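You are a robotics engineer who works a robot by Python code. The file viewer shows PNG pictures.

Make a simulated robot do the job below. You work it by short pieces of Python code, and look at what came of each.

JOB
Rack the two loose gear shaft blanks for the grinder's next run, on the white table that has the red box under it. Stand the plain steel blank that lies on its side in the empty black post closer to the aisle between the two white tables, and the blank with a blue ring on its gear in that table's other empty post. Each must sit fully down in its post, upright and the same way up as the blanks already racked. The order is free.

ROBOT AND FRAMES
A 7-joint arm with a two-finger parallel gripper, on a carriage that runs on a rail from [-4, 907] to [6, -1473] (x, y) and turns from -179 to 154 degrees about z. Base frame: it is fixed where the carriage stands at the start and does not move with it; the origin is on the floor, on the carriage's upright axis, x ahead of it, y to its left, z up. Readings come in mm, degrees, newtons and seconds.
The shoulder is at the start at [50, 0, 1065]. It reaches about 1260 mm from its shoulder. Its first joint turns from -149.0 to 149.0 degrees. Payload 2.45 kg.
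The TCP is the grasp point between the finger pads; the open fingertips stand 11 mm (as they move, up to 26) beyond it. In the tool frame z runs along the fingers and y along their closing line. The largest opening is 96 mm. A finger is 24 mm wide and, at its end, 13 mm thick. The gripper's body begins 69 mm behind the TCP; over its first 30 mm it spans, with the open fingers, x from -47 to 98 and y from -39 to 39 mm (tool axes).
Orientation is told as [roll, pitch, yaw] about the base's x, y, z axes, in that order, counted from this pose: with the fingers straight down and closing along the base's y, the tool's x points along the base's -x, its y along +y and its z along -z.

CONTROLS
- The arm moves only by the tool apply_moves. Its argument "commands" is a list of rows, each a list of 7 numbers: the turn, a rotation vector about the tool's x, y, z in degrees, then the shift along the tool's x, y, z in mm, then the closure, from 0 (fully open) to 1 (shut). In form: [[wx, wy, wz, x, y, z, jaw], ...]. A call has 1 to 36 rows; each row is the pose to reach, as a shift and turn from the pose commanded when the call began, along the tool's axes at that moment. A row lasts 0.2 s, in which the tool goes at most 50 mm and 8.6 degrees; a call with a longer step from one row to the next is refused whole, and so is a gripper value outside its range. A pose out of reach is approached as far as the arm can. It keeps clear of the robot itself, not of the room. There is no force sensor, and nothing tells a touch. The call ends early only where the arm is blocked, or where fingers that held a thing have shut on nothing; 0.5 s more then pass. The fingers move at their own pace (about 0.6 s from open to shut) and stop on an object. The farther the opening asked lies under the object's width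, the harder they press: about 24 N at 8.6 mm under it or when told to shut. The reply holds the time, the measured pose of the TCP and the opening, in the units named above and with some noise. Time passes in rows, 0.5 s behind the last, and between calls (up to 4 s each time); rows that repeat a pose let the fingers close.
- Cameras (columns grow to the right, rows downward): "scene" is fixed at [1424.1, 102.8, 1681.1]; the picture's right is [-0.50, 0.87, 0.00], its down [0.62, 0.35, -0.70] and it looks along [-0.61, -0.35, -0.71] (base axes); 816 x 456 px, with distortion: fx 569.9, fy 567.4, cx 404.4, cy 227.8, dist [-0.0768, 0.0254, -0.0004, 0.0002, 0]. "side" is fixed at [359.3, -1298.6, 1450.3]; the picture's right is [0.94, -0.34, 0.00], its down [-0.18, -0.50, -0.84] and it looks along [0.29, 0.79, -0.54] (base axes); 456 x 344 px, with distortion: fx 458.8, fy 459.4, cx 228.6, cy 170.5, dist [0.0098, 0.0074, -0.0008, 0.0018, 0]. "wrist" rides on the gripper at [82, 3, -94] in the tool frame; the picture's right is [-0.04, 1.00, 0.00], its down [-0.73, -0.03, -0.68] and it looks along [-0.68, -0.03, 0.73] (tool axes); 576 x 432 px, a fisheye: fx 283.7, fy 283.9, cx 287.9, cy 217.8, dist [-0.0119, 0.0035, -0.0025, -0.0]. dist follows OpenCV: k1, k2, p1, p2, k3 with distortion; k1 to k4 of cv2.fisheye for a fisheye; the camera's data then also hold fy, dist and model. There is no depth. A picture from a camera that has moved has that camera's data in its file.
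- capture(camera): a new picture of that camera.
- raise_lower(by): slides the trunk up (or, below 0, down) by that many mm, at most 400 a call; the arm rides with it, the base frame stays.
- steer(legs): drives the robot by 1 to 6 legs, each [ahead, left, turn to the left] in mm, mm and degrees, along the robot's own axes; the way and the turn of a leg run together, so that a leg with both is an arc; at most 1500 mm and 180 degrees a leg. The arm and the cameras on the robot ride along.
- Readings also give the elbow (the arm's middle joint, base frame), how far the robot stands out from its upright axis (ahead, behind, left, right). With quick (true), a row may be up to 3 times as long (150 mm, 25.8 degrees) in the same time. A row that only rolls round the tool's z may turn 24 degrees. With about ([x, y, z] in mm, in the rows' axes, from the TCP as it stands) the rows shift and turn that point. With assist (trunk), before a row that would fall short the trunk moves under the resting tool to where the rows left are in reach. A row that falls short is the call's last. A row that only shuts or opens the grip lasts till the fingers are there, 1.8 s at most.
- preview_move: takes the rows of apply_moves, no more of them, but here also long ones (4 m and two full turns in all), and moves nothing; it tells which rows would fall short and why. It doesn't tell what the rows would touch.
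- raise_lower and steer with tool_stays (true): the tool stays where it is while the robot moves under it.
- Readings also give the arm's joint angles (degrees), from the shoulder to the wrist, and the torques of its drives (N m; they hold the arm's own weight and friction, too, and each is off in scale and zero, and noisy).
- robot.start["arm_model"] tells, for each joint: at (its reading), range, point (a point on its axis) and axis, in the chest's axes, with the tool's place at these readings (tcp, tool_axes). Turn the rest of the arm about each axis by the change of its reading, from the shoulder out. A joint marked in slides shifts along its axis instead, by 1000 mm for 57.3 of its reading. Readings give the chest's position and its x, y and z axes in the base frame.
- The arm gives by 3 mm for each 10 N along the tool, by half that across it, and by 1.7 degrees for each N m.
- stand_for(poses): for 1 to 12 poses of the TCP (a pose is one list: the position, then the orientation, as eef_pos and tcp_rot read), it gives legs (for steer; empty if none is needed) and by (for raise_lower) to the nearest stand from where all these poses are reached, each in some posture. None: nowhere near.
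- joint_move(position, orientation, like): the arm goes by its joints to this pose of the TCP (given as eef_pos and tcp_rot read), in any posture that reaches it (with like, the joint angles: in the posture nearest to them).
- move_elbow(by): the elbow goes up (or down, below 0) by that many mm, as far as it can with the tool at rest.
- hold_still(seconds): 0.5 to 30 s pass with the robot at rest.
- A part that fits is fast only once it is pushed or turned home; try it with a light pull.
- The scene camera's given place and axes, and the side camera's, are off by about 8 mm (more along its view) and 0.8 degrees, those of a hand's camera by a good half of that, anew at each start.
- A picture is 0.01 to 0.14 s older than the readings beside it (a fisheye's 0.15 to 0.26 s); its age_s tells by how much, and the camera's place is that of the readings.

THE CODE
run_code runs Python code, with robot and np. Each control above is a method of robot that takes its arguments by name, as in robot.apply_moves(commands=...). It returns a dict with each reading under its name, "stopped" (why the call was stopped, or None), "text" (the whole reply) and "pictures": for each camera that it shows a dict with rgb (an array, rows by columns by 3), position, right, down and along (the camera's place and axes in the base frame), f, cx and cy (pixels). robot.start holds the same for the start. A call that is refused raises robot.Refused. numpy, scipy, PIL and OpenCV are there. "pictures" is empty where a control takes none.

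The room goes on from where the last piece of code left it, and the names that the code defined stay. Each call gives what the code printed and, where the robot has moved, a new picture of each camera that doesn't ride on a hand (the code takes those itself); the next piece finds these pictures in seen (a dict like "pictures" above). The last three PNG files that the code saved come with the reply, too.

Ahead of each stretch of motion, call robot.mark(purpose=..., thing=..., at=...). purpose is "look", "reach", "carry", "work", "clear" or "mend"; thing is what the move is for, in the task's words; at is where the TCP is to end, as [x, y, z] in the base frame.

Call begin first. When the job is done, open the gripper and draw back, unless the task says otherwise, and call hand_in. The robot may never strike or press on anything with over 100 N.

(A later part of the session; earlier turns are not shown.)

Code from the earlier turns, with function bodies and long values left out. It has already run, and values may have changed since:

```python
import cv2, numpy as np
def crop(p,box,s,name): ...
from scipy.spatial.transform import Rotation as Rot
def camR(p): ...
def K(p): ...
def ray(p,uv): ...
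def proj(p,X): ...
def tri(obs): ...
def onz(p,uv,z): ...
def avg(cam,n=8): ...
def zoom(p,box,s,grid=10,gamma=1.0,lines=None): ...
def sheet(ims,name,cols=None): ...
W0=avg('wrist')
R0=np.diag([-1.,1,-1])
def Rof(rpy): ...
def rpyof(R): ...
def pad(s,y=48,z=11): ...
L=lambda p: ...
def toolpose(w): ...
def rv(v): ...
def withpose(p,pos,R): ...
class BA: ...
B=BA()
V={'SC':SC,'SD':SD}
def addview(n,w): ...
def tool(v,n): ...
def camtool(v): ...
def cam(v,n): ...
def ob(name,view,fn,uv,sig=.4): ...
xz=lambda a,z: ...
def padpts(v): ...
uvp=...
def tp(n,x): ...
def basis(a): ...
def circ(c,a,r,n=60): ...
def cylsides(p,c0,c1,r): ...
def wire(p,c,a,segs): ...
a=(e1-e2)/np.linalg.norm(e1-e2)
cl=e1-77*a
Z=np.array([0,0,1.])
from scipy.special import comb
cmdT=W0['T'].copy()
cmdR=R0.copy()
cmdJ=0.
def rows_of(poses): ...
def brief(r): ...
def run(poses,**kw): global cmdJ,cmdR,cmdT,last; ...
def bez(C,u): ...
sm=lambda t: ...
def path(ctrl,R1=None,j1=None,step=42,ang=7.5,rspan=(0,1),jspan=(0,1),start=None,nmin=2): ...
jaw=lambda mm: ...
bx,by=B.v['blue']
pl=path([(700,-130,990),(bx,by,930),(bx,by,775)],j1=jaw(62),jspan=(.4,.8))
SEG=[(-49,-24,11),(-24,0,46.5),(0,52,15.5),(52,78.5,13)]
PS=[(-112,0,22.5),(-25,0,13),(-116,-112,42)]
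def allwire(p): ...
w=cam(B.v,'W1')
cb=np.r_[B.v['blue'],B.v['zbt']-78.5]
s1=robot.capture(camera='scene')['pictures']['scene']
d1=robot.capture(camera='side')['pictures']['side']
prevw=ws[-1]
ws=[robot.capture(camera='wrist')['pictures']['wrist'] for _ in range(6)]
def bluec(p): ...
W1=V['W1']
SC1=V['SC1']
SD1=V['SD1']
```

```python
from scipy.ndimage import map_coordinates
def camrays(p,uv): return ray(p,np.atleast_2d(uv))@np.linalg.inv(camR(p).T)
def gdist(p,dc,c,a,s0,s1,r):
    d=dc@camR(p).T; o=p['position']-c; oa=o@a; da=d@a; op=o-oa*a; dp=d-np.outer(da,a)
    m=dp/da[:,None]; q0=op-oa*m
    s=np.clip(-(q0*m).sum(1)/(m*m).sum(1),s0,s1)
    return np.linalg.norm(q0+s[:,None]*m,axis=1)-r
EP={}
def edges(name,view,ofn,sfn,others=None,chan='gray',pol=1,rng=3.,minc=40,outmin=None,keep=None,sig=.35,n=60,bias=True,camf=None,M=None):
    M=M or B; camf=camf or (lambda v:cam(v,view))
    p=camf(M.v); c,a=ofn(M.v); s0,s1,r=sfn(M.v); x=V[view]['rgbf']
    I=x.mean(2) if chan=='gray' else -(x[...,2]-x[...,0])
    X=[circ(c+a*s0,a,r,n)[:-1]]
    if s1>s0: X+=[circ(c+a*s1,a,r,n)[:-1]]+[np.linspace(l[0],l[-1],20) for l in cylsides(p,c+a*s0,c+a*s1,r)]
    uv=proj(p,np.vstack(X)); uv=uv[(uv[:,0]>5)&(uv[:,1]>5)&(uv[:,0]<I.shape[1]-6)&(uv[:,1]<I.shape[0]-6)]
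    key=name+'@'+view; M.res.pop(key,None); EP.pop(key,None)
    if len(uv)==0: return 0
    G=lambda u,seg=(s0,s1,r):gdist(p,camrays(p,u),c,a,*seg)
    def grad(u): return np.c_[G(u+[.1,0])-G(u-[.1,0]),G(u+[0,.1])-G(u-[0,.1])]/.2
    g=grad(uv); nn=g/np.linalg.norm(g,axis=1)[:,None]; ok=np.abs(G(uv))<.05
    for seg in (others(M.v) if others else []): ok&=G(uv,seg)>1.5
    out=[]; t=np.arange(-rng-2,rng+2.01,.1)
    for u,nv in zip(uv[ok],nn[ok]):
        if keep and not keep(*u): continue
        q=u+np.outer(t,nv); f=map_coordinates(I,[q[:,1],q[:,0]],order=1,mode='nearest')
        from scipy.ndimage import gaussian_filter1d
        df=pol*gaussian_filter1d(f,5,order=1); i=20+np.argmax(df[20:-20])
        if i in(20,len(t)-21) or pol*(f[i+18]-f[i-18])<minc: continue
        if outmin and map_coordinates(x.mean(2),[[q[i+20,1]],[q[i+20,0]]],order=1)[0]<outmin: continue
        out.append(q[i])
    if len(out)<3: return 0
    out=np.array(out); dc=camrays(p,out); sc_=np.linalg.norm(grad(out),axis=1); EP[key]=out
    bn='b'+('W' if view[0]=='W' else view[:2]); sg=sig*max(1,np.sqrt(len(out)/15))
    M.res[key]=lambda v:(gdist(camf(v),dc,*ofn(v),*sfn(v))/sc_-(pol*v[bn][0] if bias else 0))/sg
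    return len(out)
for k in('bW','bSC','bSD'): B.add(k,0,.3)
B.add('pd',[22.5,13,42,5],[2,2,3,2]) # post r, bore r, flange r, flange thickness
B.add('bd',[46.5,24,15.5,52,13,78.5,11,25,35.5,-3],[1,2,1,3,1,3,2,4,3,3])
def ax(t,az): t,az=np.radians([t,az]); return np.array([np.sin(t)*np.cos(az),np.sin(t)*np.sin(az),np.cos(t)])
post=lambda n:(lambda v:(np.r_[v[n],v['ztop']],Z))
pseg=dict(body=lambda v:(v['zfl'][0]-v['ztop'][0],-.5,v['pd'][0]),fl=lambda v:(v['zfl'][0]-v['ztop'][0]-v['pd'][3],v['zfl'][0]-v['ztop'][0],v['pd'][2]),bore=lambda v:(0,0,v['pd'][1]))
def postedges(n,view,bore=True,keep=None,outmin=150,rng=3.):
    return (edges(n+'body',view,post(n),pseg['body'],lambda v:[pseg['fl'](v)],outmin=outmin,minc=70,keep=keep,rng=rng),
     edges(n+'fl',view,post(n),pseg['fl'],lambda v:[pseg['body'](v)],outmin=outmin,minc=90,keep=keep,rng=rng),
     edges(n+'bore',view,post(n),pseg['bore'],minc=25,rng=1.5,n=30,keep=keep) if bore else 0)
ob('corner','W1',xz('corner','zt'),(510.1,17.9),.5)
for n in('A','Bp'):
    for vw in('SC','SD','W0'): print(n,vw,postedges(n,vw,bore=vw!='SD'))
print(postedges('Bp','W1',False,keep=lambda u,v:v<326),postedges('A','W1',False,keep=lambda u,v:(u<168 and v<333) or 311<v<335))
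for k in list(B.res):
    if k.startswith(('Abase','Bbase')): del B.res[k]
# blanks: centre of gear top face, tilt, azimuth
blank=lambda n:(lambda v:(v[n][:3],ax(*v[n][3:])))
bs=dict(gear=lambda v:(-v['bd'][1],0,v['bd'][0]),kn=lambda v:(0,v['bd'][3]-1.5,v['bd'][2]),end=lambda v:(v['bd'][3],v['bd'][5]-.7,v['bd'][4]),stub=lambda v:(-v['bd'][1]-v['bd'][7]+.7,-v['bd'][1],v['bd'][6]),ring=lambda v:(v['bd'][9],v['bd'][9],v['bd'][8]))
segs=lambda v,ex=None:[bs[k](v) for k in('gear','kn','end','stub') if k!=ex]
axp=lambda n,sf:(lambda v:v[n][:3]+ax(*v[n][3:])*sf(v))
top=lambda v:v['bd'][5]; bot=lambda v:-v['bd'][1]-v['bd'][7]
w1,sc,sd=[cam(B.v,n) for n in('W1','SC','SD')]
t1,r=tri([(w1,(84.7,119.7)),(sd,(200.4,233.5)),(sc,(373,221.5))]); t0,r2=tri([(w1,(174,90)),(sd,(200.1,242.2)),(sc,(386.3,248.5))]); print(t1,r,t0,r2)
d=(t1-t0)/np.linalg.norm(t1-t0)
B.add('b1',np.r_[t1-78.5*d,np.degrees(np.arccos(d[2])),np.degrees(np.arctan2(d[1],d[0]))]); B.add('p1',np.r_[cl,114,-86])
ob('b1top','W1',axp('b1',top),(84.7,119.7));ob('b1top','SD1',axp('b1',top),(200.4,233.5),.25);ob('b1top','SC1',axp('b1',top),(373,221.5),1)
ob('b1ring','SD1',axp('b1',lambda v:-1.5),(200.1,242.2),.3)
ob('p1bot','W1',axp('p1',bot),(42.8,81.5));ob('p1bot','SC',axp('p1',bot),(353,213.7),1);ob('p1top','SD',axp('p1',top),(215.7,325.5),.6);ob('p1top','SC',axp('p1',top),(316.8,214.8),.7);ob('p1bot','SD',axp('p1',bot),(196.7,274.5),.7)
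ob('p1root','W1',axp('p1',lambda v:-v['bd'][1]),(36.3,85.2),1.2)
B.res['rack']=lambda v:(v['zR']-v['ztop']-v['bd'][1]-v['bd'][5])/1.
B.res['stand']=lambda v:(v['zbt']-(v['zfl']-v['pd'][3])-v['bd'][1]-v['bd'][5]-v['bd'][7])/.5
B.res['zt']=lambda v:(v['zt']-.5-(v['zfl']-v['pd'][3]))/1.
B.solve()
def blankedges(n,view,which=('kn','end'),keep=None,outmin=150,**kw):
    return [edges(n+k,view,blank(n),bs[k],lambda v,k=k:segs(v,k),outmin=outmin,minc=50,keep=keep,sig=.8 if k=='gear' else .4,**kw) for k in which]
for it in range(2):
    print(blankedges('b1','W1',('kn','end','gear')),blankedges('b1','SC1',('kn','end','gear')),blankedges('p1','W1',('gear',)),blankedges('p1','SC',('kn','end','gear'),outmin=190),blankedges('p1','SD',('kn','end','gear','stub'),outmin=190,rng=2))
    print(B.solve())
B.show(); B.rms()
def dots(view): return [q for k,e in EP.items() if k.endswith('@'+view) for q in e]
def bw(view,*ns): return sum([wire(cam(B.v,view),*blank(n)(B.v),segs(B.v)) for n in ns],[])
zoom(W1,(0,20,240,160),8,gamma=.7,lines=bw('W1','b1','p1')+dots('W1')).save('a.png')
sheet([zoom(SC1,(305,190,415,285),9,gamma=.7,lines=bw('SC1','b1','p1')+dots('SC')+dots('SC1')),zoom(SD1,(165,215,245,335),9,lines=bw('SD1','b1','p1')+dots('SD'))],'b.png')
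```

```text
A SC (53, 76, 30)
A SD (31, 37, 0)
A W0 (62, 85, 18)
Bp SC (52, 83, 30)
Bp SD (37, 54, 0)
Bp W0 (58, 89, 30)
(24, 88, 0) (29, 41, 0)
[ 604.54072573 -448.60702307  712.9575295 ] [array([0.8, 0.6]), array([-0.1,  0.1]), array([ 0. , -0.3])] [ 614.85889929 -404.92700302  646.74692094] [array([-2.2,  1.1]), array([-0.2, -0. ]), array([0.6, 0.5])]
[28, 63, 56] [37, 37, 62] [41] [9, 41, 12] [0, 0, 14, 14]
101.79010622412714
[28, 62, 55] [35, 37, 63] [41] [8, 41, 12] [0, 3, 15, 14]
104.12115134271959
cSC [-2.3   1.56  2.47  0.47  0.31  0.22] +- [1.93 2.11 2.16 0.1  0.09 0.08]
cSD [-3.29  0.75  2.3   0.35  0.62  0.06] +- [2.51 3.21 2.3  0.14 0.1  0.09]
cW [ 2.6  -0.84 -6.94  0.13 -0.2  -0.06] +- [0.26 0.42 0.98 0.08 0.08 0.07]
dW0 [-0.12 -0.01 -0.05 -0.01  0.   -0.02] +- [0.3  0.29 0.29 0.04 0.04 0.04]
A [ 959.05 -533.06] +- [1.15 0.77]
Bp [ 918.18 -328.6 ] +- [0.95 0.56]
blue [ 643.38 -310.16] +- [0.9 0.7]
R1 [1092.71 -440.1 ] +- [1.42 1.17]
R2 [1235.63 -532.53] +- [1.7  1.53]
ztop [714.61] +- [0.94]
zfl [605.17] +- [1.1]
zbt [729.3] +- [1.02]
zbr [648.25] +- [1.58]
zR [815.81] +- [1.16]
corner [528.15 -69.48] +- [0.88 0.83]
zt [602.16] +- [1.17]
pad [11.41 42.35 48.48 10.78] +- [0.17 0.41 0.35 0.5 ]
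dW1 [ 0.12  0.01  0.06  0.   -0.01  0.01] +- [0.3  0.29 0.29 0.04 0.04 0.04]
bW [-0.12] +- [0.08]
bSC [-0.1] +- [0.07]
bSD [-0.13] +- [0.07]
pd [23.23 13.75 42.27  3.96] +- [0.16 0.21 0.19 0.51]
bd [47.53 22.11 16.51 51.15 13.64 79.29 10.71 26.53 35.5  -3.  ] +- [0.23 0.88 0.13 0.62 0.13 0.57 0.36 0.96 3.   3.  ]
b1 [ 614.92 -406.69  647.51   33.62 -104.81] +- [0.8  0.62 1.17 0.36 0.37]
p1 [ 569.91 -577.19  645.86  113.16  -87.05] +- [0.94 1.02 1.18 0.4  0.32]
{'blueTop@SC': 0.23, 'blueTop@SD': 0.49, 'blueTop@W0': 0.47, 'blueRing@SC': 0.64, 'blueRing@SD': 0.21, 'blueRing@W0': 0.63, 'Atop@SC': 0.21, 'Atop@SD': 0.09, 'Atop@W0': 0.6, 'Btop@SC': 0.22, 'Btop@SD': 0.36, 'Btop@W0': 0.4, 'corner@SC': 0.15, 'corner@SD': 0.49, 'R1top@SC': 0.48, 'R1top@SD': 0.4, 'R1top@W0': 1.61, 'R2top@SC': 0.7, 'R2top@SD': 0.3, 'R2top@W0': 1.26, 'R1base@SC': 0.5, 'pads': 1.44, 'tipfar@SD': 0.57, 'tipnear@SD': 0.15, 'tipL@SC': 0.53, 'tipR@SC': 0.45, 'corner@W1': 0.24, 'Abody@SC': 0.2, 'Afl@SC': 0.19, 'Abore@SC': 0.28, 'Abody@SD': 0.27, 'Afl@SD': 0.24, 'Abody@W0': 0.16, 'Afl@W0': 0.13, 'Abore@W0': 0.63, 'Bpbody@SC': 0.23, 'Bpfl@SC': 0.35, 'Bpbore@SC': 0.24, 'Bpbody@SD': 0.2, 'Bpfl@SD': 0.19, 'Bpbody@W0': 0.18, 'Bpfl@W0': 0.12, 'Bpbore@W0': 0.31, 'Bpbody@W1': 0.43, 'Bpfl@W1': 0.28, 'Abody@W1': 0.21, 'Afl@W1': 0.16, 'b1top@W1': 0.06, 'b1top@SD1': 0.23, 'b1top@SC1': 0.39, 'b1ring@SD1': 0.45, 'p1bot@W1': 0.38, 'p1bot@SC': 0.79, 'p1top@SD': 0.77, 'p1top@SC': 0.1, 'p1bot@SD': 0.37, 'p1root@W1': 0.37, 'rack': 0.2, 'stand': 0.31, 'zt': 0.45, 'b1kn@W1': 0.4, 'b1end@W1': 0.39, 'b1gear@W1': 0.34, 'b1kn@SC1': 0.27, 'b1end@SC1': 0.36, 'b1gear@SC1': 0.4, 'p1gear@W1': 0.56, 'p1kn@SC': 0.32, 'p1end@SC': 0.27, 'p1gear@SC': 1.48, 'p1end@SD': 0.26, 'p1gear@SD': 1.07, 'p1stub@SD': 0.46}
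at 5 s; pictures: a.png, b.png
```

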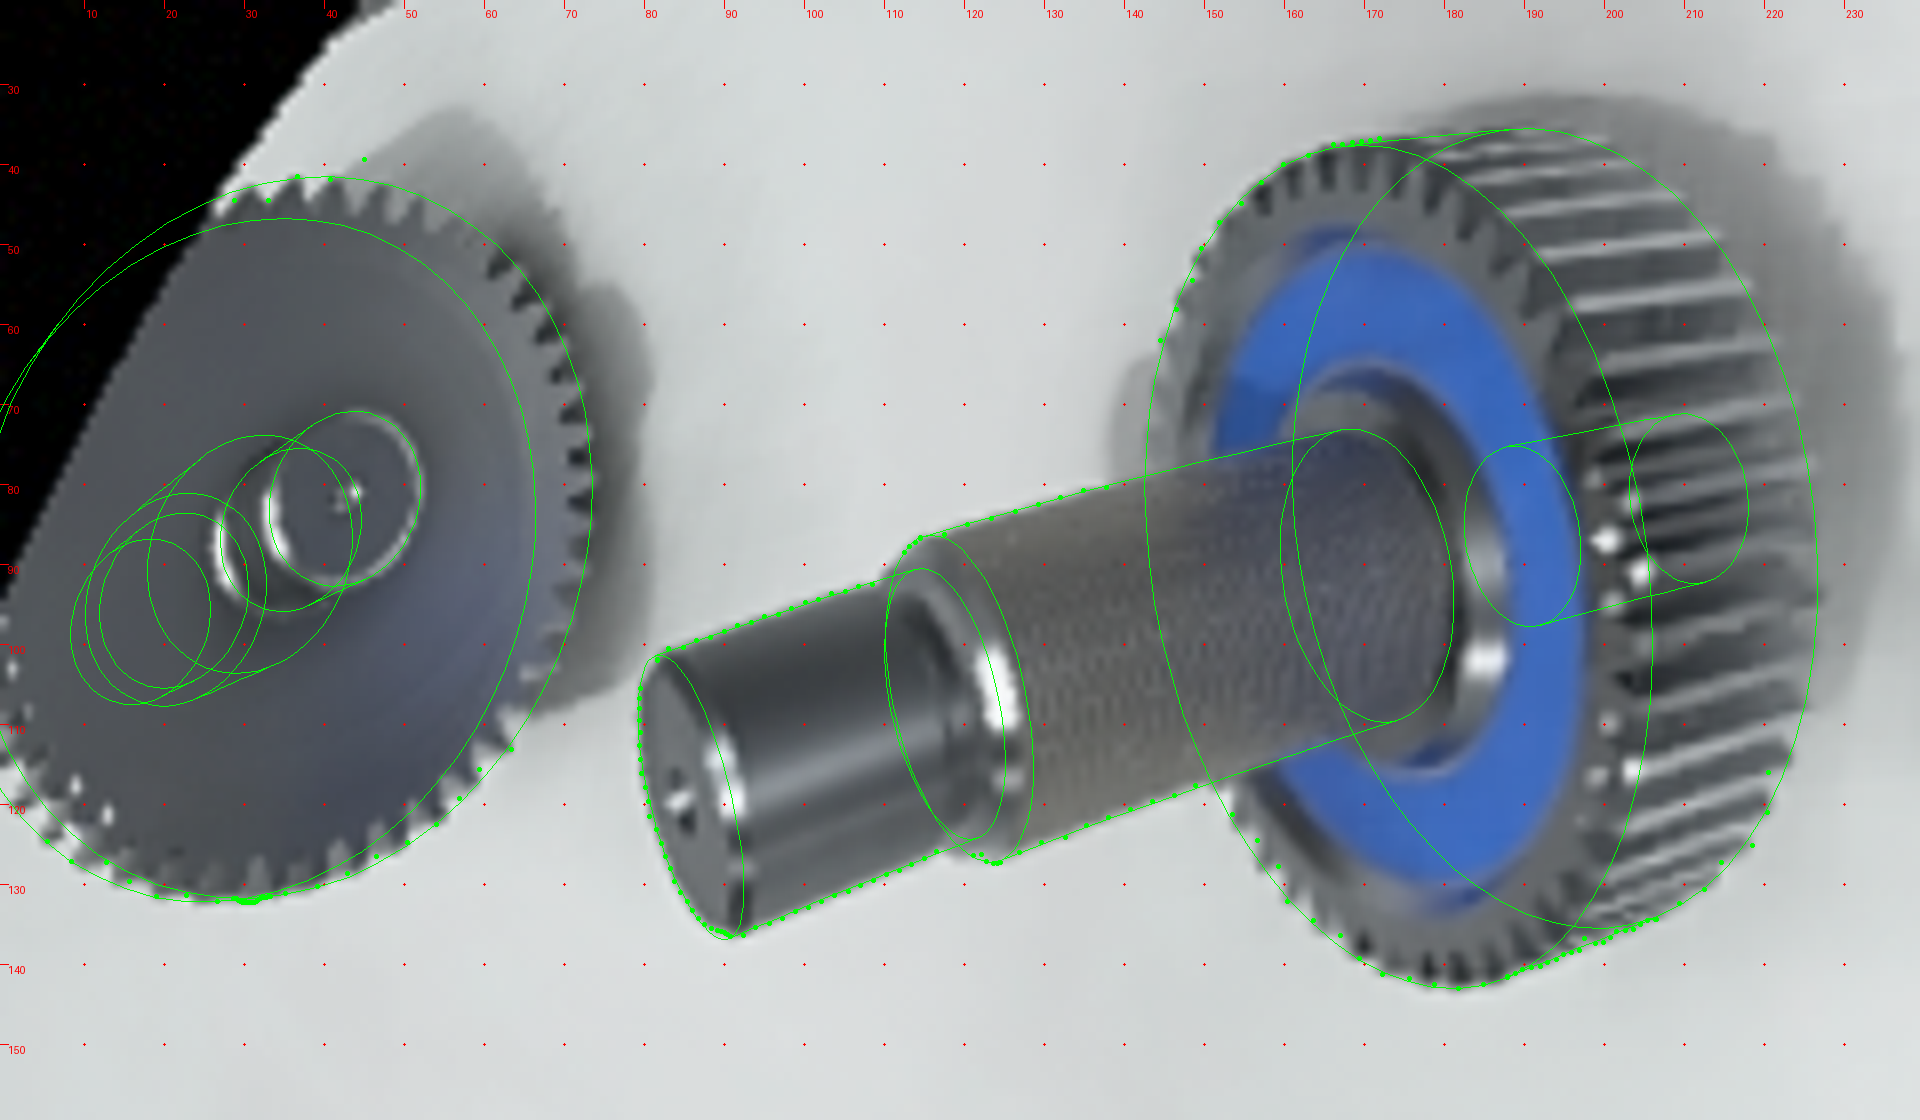

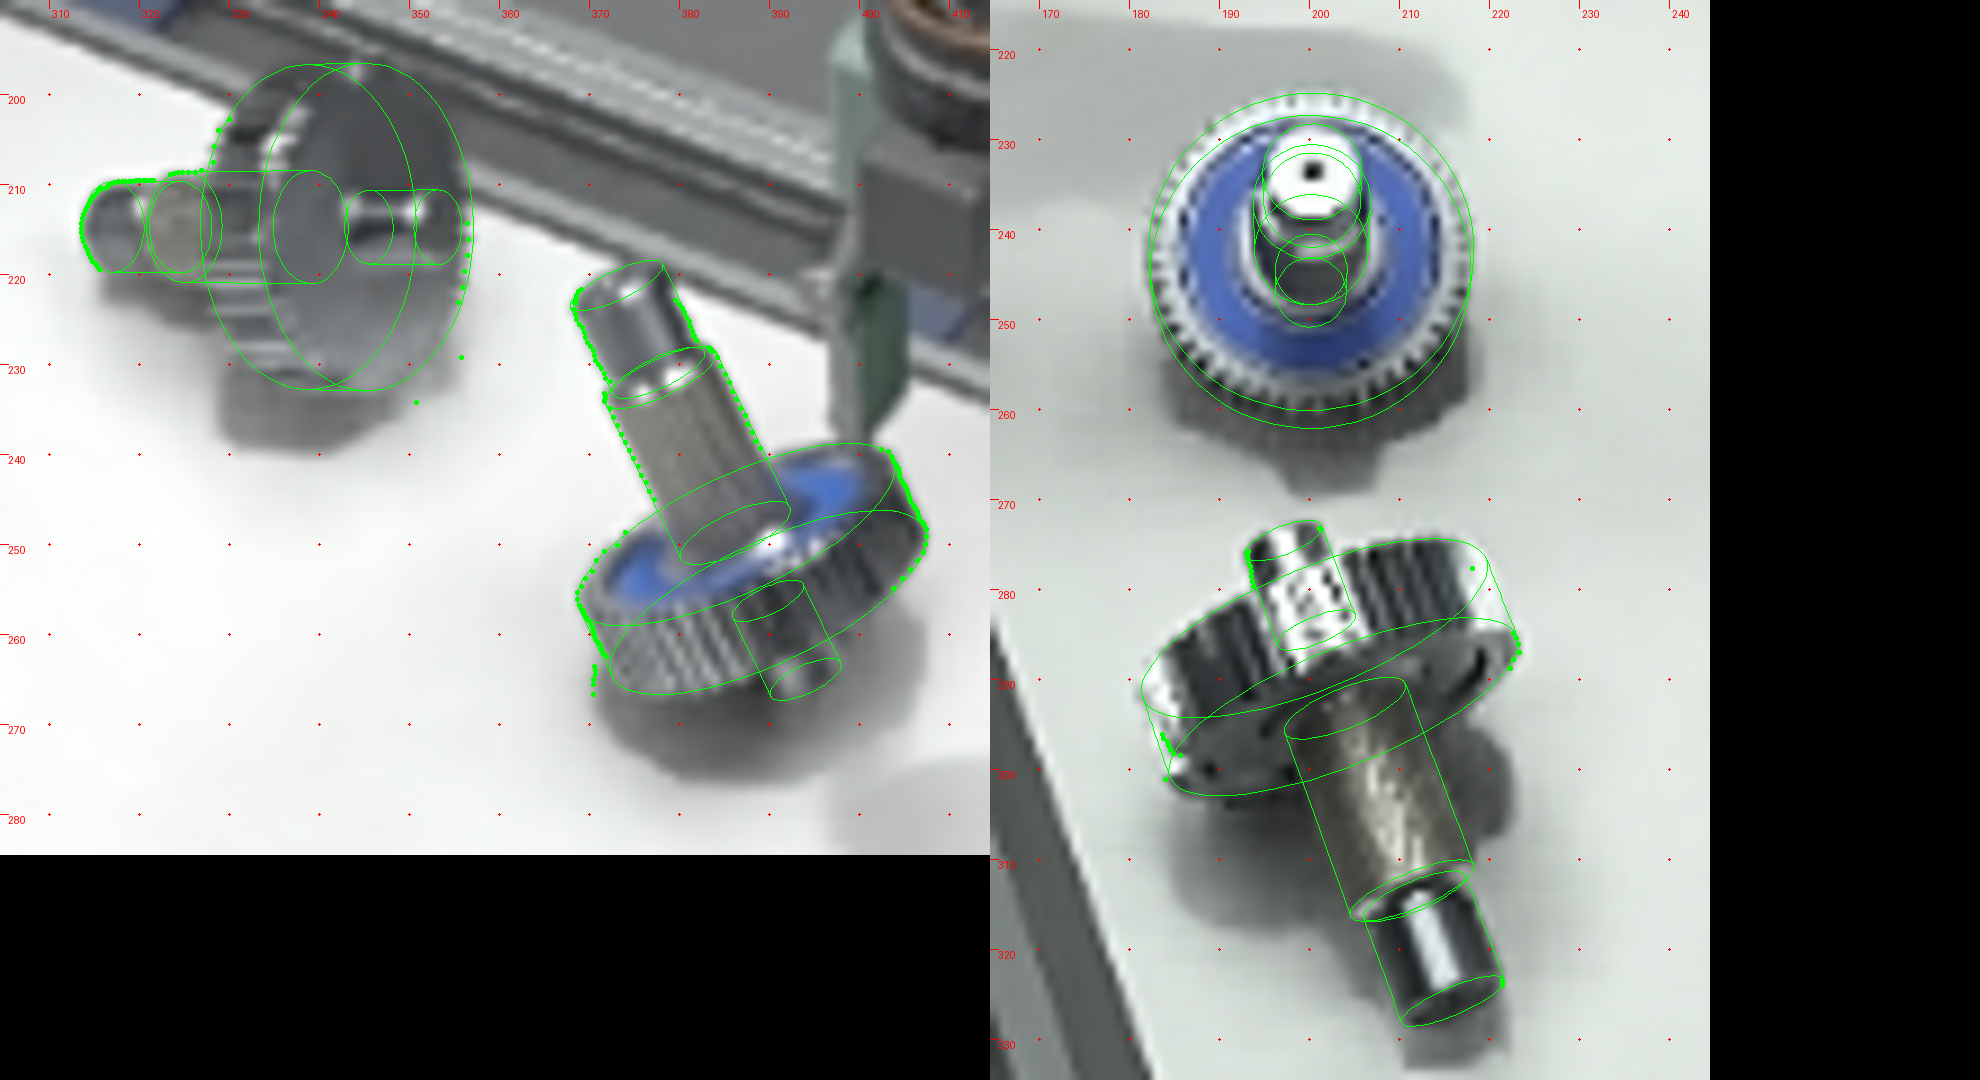

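```python
B.add('pad1',[31.5,20],[.5,4])
uvp1=np.array([(221.6,170.3),(229.3,205.5),(200,228.5),(212.8,264),(346.3,166),(342.7,201.5),(366,224.5),(358.3,261.2)])
B.res['pads1']=lambda v:(proj(camtool(v),padpts({'pad':np.r_[v['pad'][:2],v['pad1']]}))-uvp1)/.8
B.res['pads']=lambda v:(proj(camtool(v),padpts(v))-uvp)/.8
del B.res['p1gear@SC'],B.res['p1gear@SD']
B.solve(); B.show(['cW','pad','pad1','b1','p1','Bp','ztop','zt']); print(B.res['pads'](B.v).round(1).T,B.res['pads1'](B.v).round(1).T)
def box(x,y,z,h=8):
    g=[np.linspace(a,b,max(2,int(abs(b-a)/h)+1)) for a,b in(x,y,z)]; return np.array(np.meshgrid(*g)).reshape(3,-1).T
def hand(op):
    tip=np.interp(op,[0,30,63,96],[26,25,21.5,11]); h=op/2
    d=dict(fing=np.vstack([box((-12,12),(s*h,s*(h+13)),(tip-42,tip),4) for s in(1,-1)]),
      link=np.vstack([box((-16,16),(s*h,s*(h+26)),(-69,tip-36),6) for s in(1,-1)]),
      body=box((-47,40),(-42,42),(-260,-69),12),cam=box((40,105),(-22,25),(-135,-75)))
    return d
def sdcyl(X,c,a,s0,s1,r):
    d=X-c; s=d@a; q=np.linalg.norm(d-np.outer(s,a),axis=1)-r; e=np.maximum(s0-s,s-s1)
    return np.minimum(np.maximum(q,e),0)+np.hypot(np.maximum(q,0),np.maximum(e,0))
def clear(poses,objs):
    out={}
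    for T,R,j in poses:
        for pn,X in hand(96*(1-j)).items():
            X=T+X@R.T
            for n,(c,a_,sg) in objs.items(): out[pn,n]=min(out.get((pn,n),1e9),min(sdcyl(X,c,a_,*s).min() for s in sg))
            out[pn,'table']=min(out.get((pn,'table'),1e9),X[:,2].min()-601.5)
    print({k:round(float(x),1) for k,x in out.items() if x<80})
cb,ab=blank('b1')(B.v); tl,az=B.v['b1'][3:]
Ryaw=rv([0,0,az+90])@R0
def tiltto(a_): k=np.cross(Z,a_); return Rot.from_rotvec(k/np.linalg.norm(k)*np.arccos(a_[2])).as_matrix()
Rg=tiltto(ab)@Ryaw; print(Rg.round(3),rpyof(Rg))
pre=cb+ab*108
pl=path([cmdT+[-15,-70,20],cb+ab*180,pre],Rg,rspan=(0,.85),step=35)
objs={n:(*blank(n)(B.v),segs(B.v)) for n in('b1','p1')}
print(len(pl)); clear(pl,objs); p2=path([cb+ab*34],start=pl[-1],step=20); clear(p2,objs)
print(robot.preview_move(commands=rows_of(pl+p2))['text'])
```

```text
cW [ 2.6  -0.75 -6.54  0.14 -0.2  -0.06] +- [0.23 0.43 0.91 0.08 0.08 0.07]
pad [11.44 42.28 48.3  10.69] +- [0.15 0.39 0.32 0.51]
pad1 [32.26 21.64] +- [0.28 0.59]
b1 [ 615.34 -406.76  646.69   33.5  -104.82] +- [0.76 0.62 1.18 0.36 0.37]
p1 [ 570.14 -577.07  645.55  113.33  -87.  ] +- [0.9  1.08 1.18 0.42 0.33]
Bp [ 918.57 -328.61] +- [0.92 0.55]
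ztop [714.3] +- [0.92]
zt [601.83] +- [1.16]
[[-1.2 -1.4  1.1  1.2  1.4  1.7 -1.6 -1.4]
 [-0.7 -1.   0.1  0.9 -0.6 -0.2  0.1  0.3]] [[-1.4 -1.6  1.5  1.5  1.8  1.8 -1.6 -1.7]
 [ 0.  -1.2  0.4  0.6 -0.  -0.4  0.1  0.3]]
[[-0.967  0.213  0.141]
 [ 0.256  0.806  0.534]
 [-0.     0.552 -0.834]] [ 33.50270294   0.         -14.82400632]
9
{('fing', 'b1'): 18.8, ('fing', 'p1'): 55.2, ('link', 'b1'): 46.8, ('link', 'p1'): 49.1}
{('fing', 'b1'): 12.4, ('fing', 'p1'): 55.2, ('fing', 'table'): 31.2, ('link', 'b1'): 14.6, ('link', 'p1'): 42.2, ('link', 'table'): 54.1, ('body', 'b1'): 24.0, ('body', 'p1'): 57.8, ('cam', 'b1'): 40.0}
every row is in reach
at 5 s; pictures: scene, side
```

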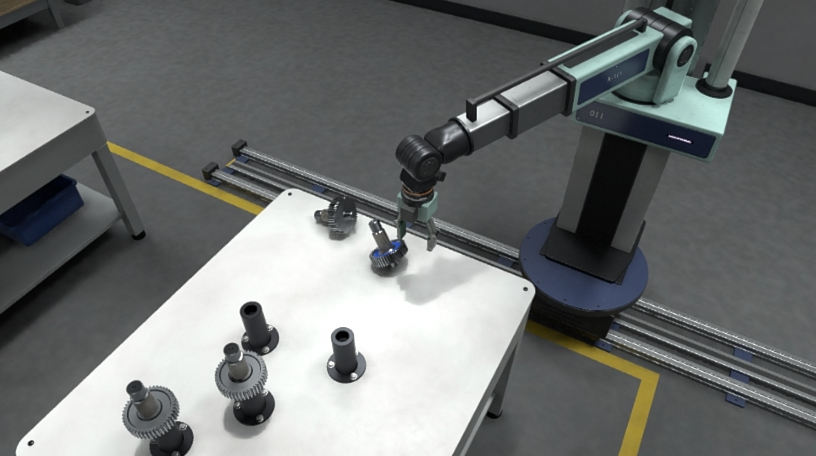

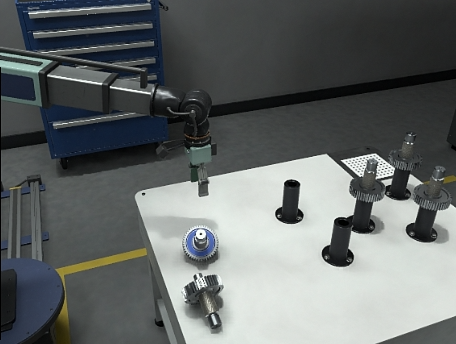

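```python
B.add('toe',[0.5,0.5],[2,2])
def padp(w,l,y,z,toe): return np.array([[sx*w,sy*(y+t),zz] for sy in(-1,1) for zz,t in ((z,-toe),(z-l,toe)) for sx in (1,-1)])
B.res['pads1']=lambda v:(proj(camtool(v),padp(*v['pad'][:2],*v['pad1'],v['toe'][1]))-uvp1)/.6
B.res['pads']=lambda v:(proj(camtool(v),padp(*v['pad'],v['toe'][0]))-uvp)/.6
B.pr['pad']=(np.array([11,40,48,11.]),np.array([1,3,.7,.5])); B.pr['pad1']=(np.array([31.5,20]),np.array([.8,4]))
robot.mark(purpose='reach',thing='blank with a blue ring',at=list(map(float,cb+ab*34)))
run(pl)
```

```text
None {'time_s': 6.8, 'eef_pos': [600.4, -463.3, 737.8], 'tcp_rot': [33.5, -0.2, -14.6], 'opening': 63.1, 'joint angles': [48.1, 79.3, 10.7, 8.4, 27.8, -98.2, -34.0], 'joint torques': [-1.89, 29.11, -6.85, -4.96, 0.63, -0.12, -0.3], 'chest position': [-0.1, 0.1, 1064.3]}
cmd [ 600.1 -464.4  736.8] [ 33.5   0.  -14.8]
at 7 s; pictures: scene, side
```

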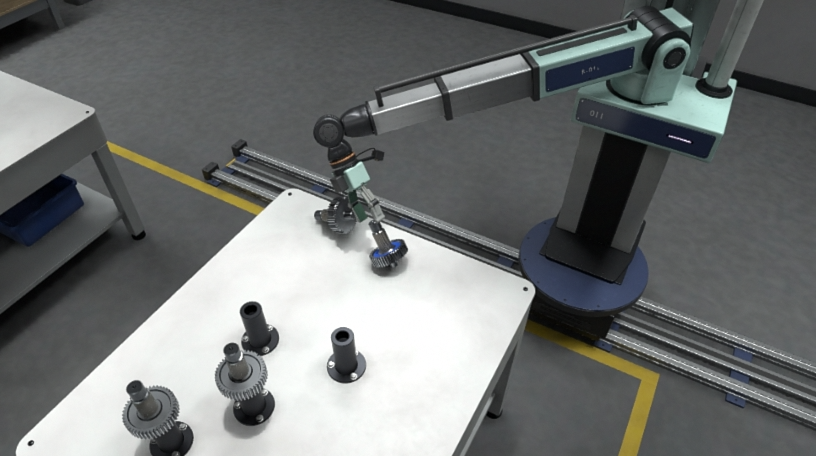

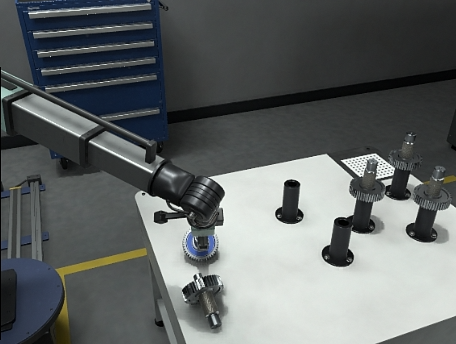

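```python
addview('W2',avg('wrist')); W2=V['W2']; print(W2['T'],rpyof(W2['R']))
def pw(view): return sum([wire(cam(B.v,view),*post(n)(B.v),[f(B.v) for f in pseg.values()]) for n in('A','Bp')],[])
zoom(W2,(0,0,576,432),3,grid=50,gamma=.8,lines=bw('W2','b1','p1')+pw('W2')).save('a.png')
zoom(W2,(210,50,360,230),7,gamma=.7).save('b.png')
```

```text
[ 601.39192691 -464.45063839  736.50844858] [ 33.58958366  -0.07339384 -14.81979431]
code6:7: RuntimeWarning: invalid value encountered in divide
  a=(c1-c0)/np.linalg.norm(c1-c0); d=p['position']-c0; d-=a*(d@a); D=np.linalg.norm(d); d/=D; n=np.cross(a,d)
at 7 s; pictures: a.png, b.png
```

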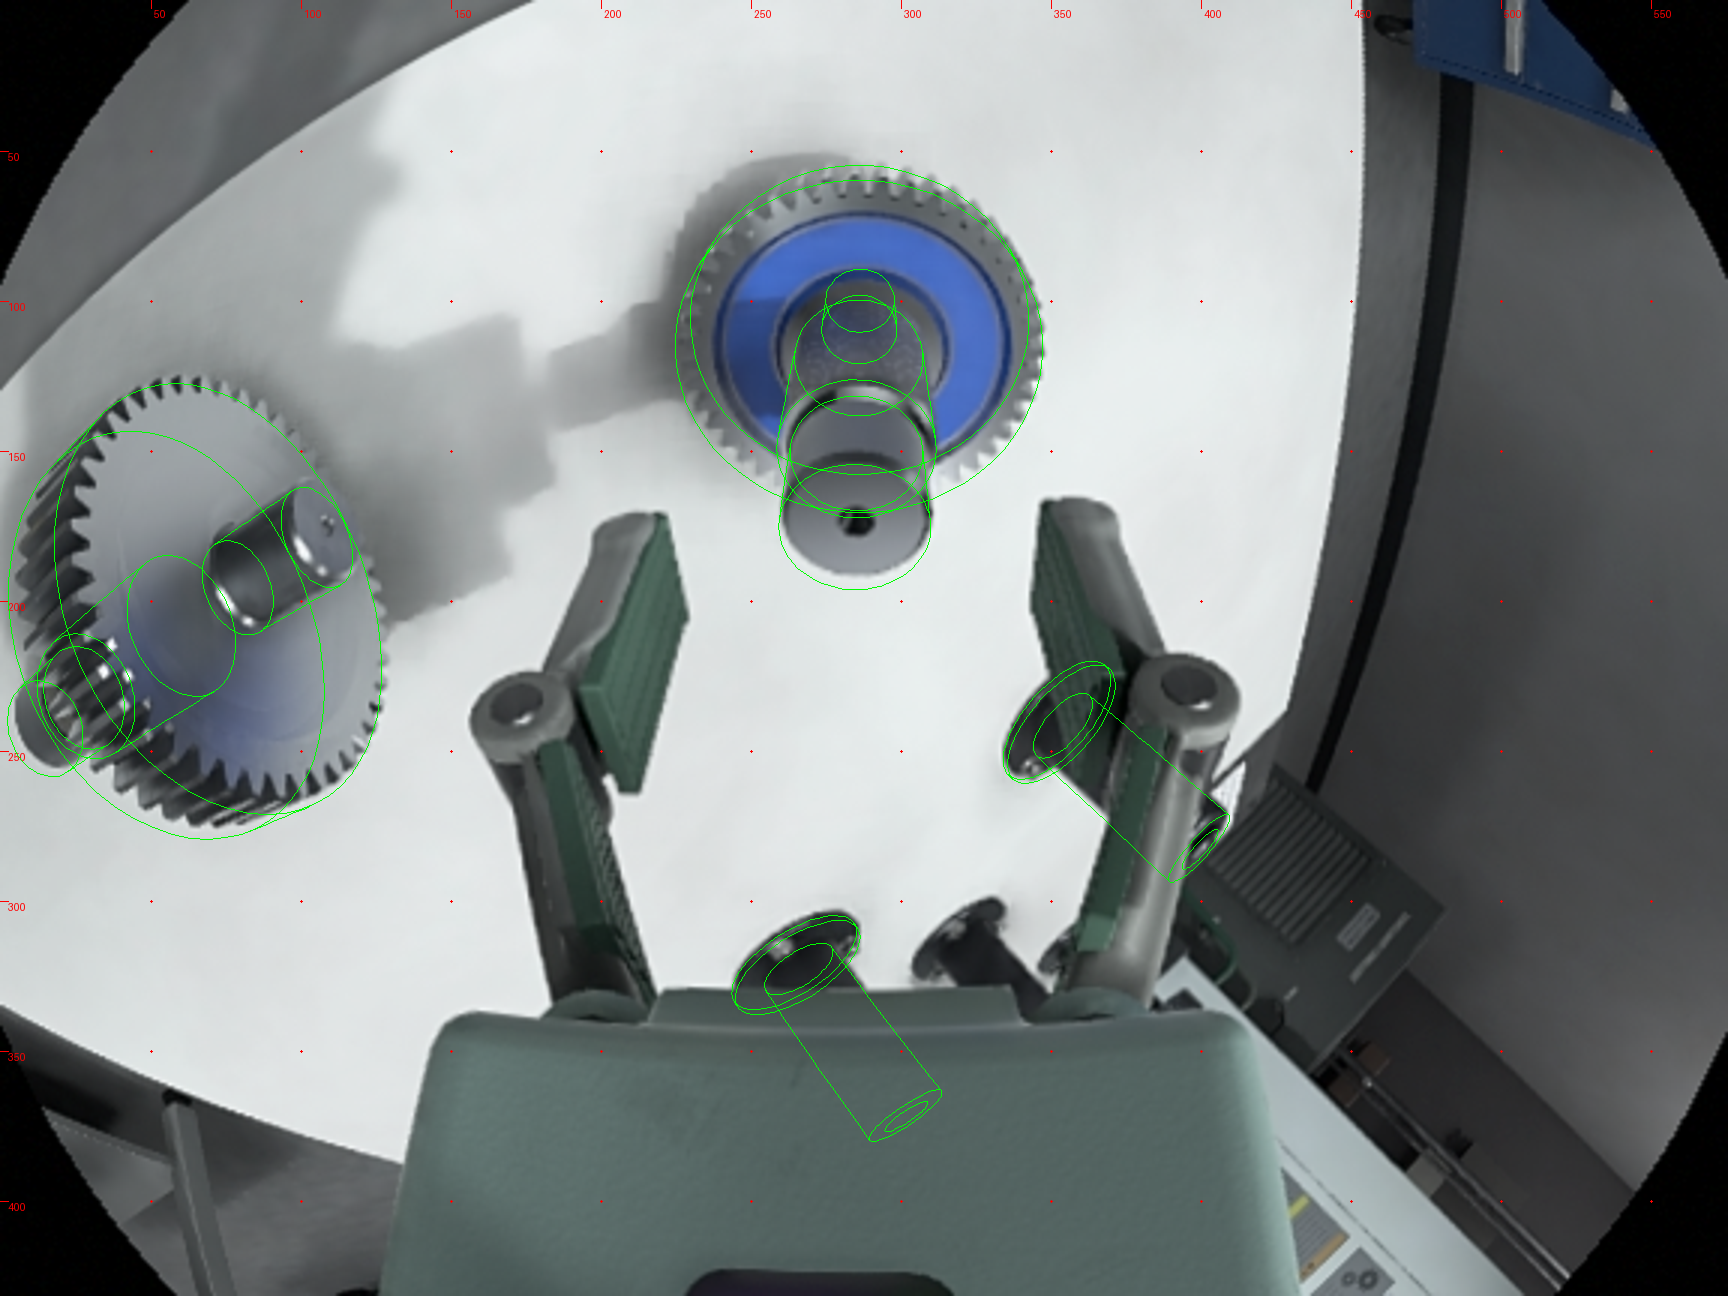

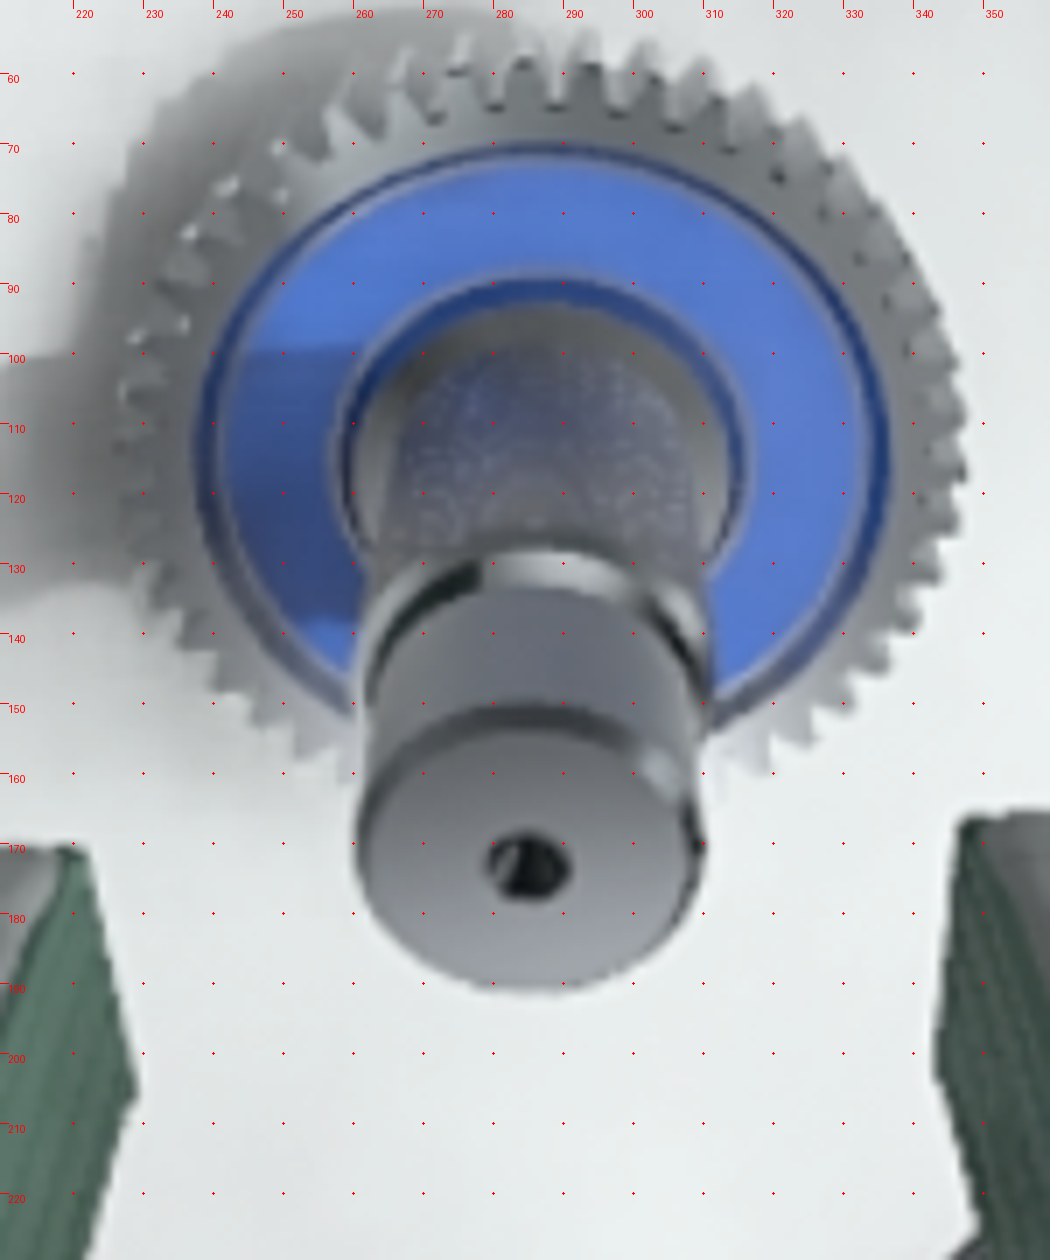

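```python
for n in('W0','W1','W2'): B.pr['d'+n]=(np.zeros(6),np.array([.5,.5,.5,.08,.08,.08]))
def addview(n,w):
    V[n]=w
    if n[0]=='W': w['T'],w['R']=toolpose(w); B.add('d'+n,np.zeros(6),[.5,.5,.5,.08,.08,.08])
bs['end']=lambda v:(v['bd'][3],v['bd'][5]-1.2,v['bd'][4])
B.v['bd'][8:]=[38.5,0]; B.pr['bd'][0][8:]=[38.5,0]; B.pr['bd'][1][9]=.3
ob('b1top','W2',axp('b1',top),(285.1,173.2),.3)
ob('p1bot','W2',axp('p1',bot),(108.6,174.3),.7)
B.solve(free=['b1','p1','dW2','cW','toe','pad','pad1'])
for it in range(2):
    print(edges('b1ring','W2',blank('b1'),bs['ring'],lambda v:[bs['kn'](v)],chan='blue',minc=20,bias=False),blankedges('b1','W2',('end',),keep=lambda u,v:v>160),
      postedges('A','W2',False,keep=lambda u,v:v<326),postedges('Bp','W2',False,keep=lambda u,v:u<346 or (v>262 and u<365)),blankedges('p1','W2',('end',)),blankedges('b1','W1',('kn','end','gear')))
    print(B.solve())
B.show(); B.rms('W2'); B.rms('pads')
zoom(W2,(0,40,360,340),5,grid=50,gamma=.8,lines=bw('W2','b1','p1')+dots('W2')).save('a.png')
T,R=tool(B.v,'W2'); cb,ab=blank('b1')(B.v); print('in tool',R.T@(cb-T),R.T@ab)
```

```text
14 [41] (0, 53, 0) (3, 43, 0) [23] [29, 63, 55]
92.70716402101263
21 [41] (3, 53, 0) (3, 43, 0) [26] [28, 63, 55]
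94.6863064831467
cSC [-2.52 -0.22  4.96  0.38  0.37  0.26] +- [1.9  1.88 2.33 0.09 0.08 0.08]
cSD [-4.97  0.96  5.26  0.37  0.66  0.06] +- [2.45 2.95 2.43 0.13 0.1  0.09]
cW [ 2.59 -1.13 -7.54  0.04 -0.18 -0.02] +- [0.21 0.42 1.06 0.08 0.08 0.06]
dW0 [-0.36  0.06 -0.33  0.01  0.02 -0.05] +- [0.49 0.47 0.49 0.06 0.07 0.06]
A [ 957.89 -532.05] +- [1.05 0.79]
Bp [ 917.3  -327.92] +- [0.91 0.59]
blue [ 642.82 -309.36] +- [0.92 0.69]
R1 [1091.32 -439.41] +- [1.36 1.19]
R2 [1233.77 -531.85] +- [1.62 1.54]
ztop [714.88] +- [0.89]
zfl [605.89] +- [1.]
zbt [729.01] +- [0.94]
zbr [648.19] +- [1.52]
zR [816.15] +- [1.17]
corner [528.09 -68.82] +- [0.95 0.85]
zt [602.19] +- [1.12]
pad [11.55 42.1  48.62 10.65] +- [0.13 0.39 0.39 0.51]
dW1 [ 0.04  0.56 -0.55  0.02  0.    0.  ] +- [0.37 0.45 0.5  0.06 0.06 0.06]
bW [-0.11] +- [0.08]
bSC [-0.09] +- [0.07]
bSD [-0.1] +- [0.07]
pd [23.15 13.69 42.09  4.48] +- [0.16 0.21 0.17 0.41]
bd [47.34 22.37 16.46 50.65 13.65 79.08 10.42 25.82 38.89  0.16] +- [0.21 0.91 0.12 0.58 0.09 0.48 0.36 0.95 0.16 0.3 ]
b1 [ 614.43 -405.74  648.09   33.92 -105.08] +- [0.83 0.56 0.99 0.11 0.3 ]
p1 [ 569.48 -575.28  646.19  113.38  -86.69] +- [0.93 0.86 1.05 0.28 0.21]
pad1 [32.44 21.71] +- [0.27 0.58]
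toe [0.65 0.7 ] +- [0.12 0.11]
dW2 [ 0.35 -0.65  1.41 -0.02 -0.03  0.01] +- [0.43 0.54 0.6  0.07 0.06 0.06]
{'b1top@W2': 0.14, 'p1bot@W2': 0.39, 'b1ring@W2': 0.25, 'b1end@W2': 0.29, 'Abody@W2': 0.55, 'Afl@W2': 0.29, 'Bpbody@W2': 0.41, 'Bpfl@W2': 0.39, 'p1end@W2': 0.21}
{'pads': 0.37, 'pads1': 0.37}
in tool [  3.07526364   0.84109548 108.37079516] [ 0.00106252 -0.00610926 -0.99998077]
at 7 s; pictures: a.png
```

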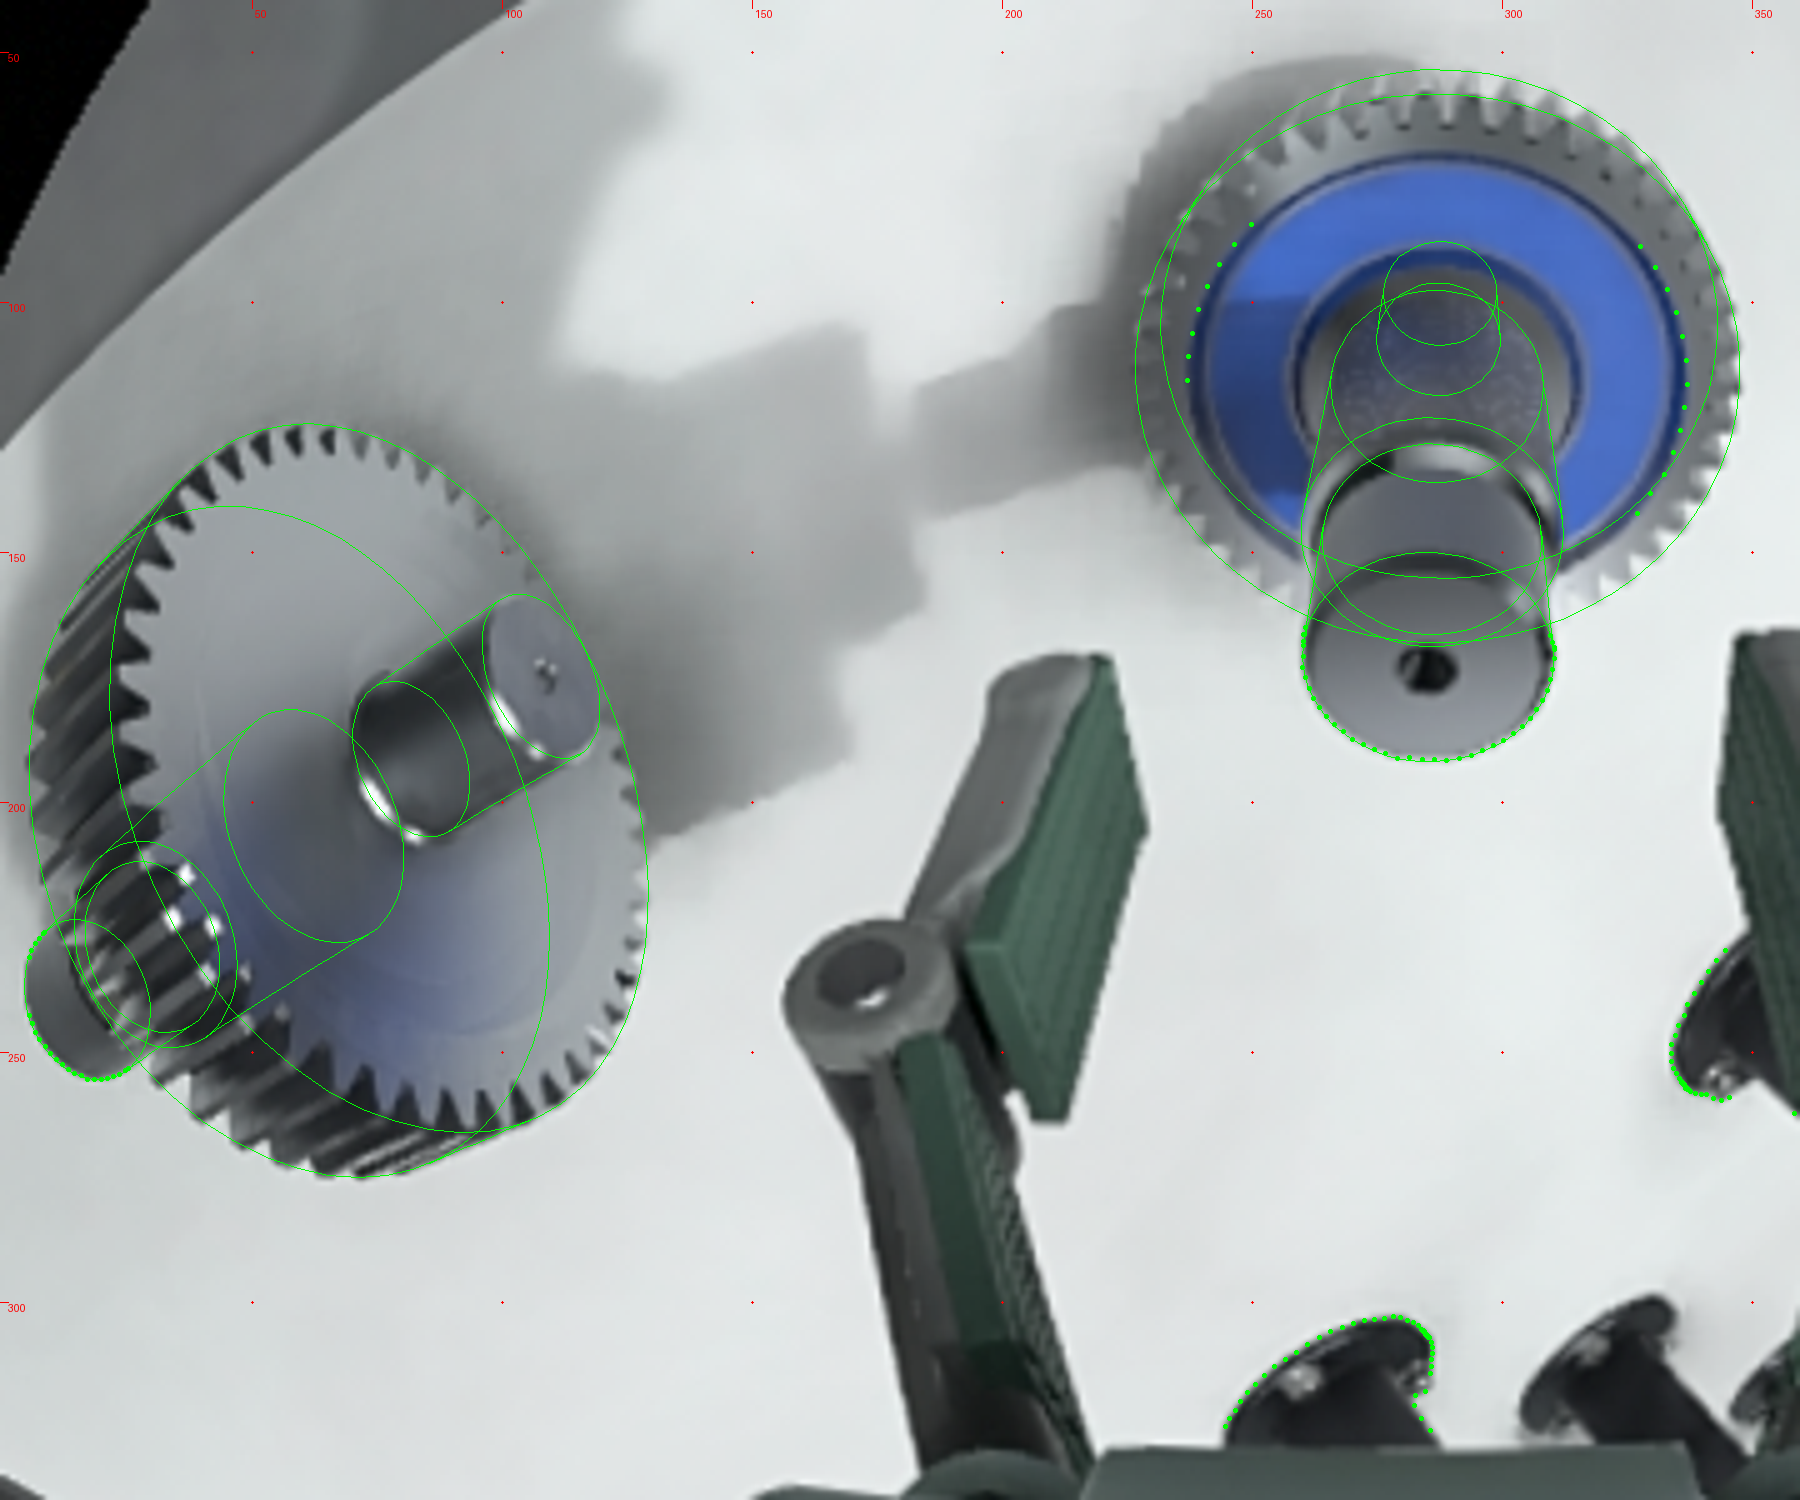

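```python
g=cmdT+cmdR@np.array([2.6,.6,75.5])
pl=path([g],j1=jaw(46),step=22,jspan=(.3,1))
pl+=[(g,cmdR,1.)]
robot.mark(purpose='reach',thing='blank with a blue ring',at=list(map(float,g)))
run(pl)
w=robot.capture(camera='wrist')['pictures']['wrist']; zoom(w,(0,0,576,432),2,grid=50,gamma=.8).save('a.png')
```

```text
None {'time_s': 9.2, 'eef_pos': [609.4, -422.1, 674.2], 'tcp_rot': [33.5, -0.1, -14.6], 'opening': 32.7, 'joint angles': [45.5, 74.5, 10.4, 8.1, 28.4, -92.8, -34.0], 'joint torques': [-2.53, 29.13, -10.23, -7.3, 0.78, -0.22, -0.32], 'chest position': [-0.1, 0.1, 1064.3]}
cmd [ 608.4 -423.   674.1] [ 33.5   0.  -14.8]
at 9 s; pictures: scene, side, a.png
```

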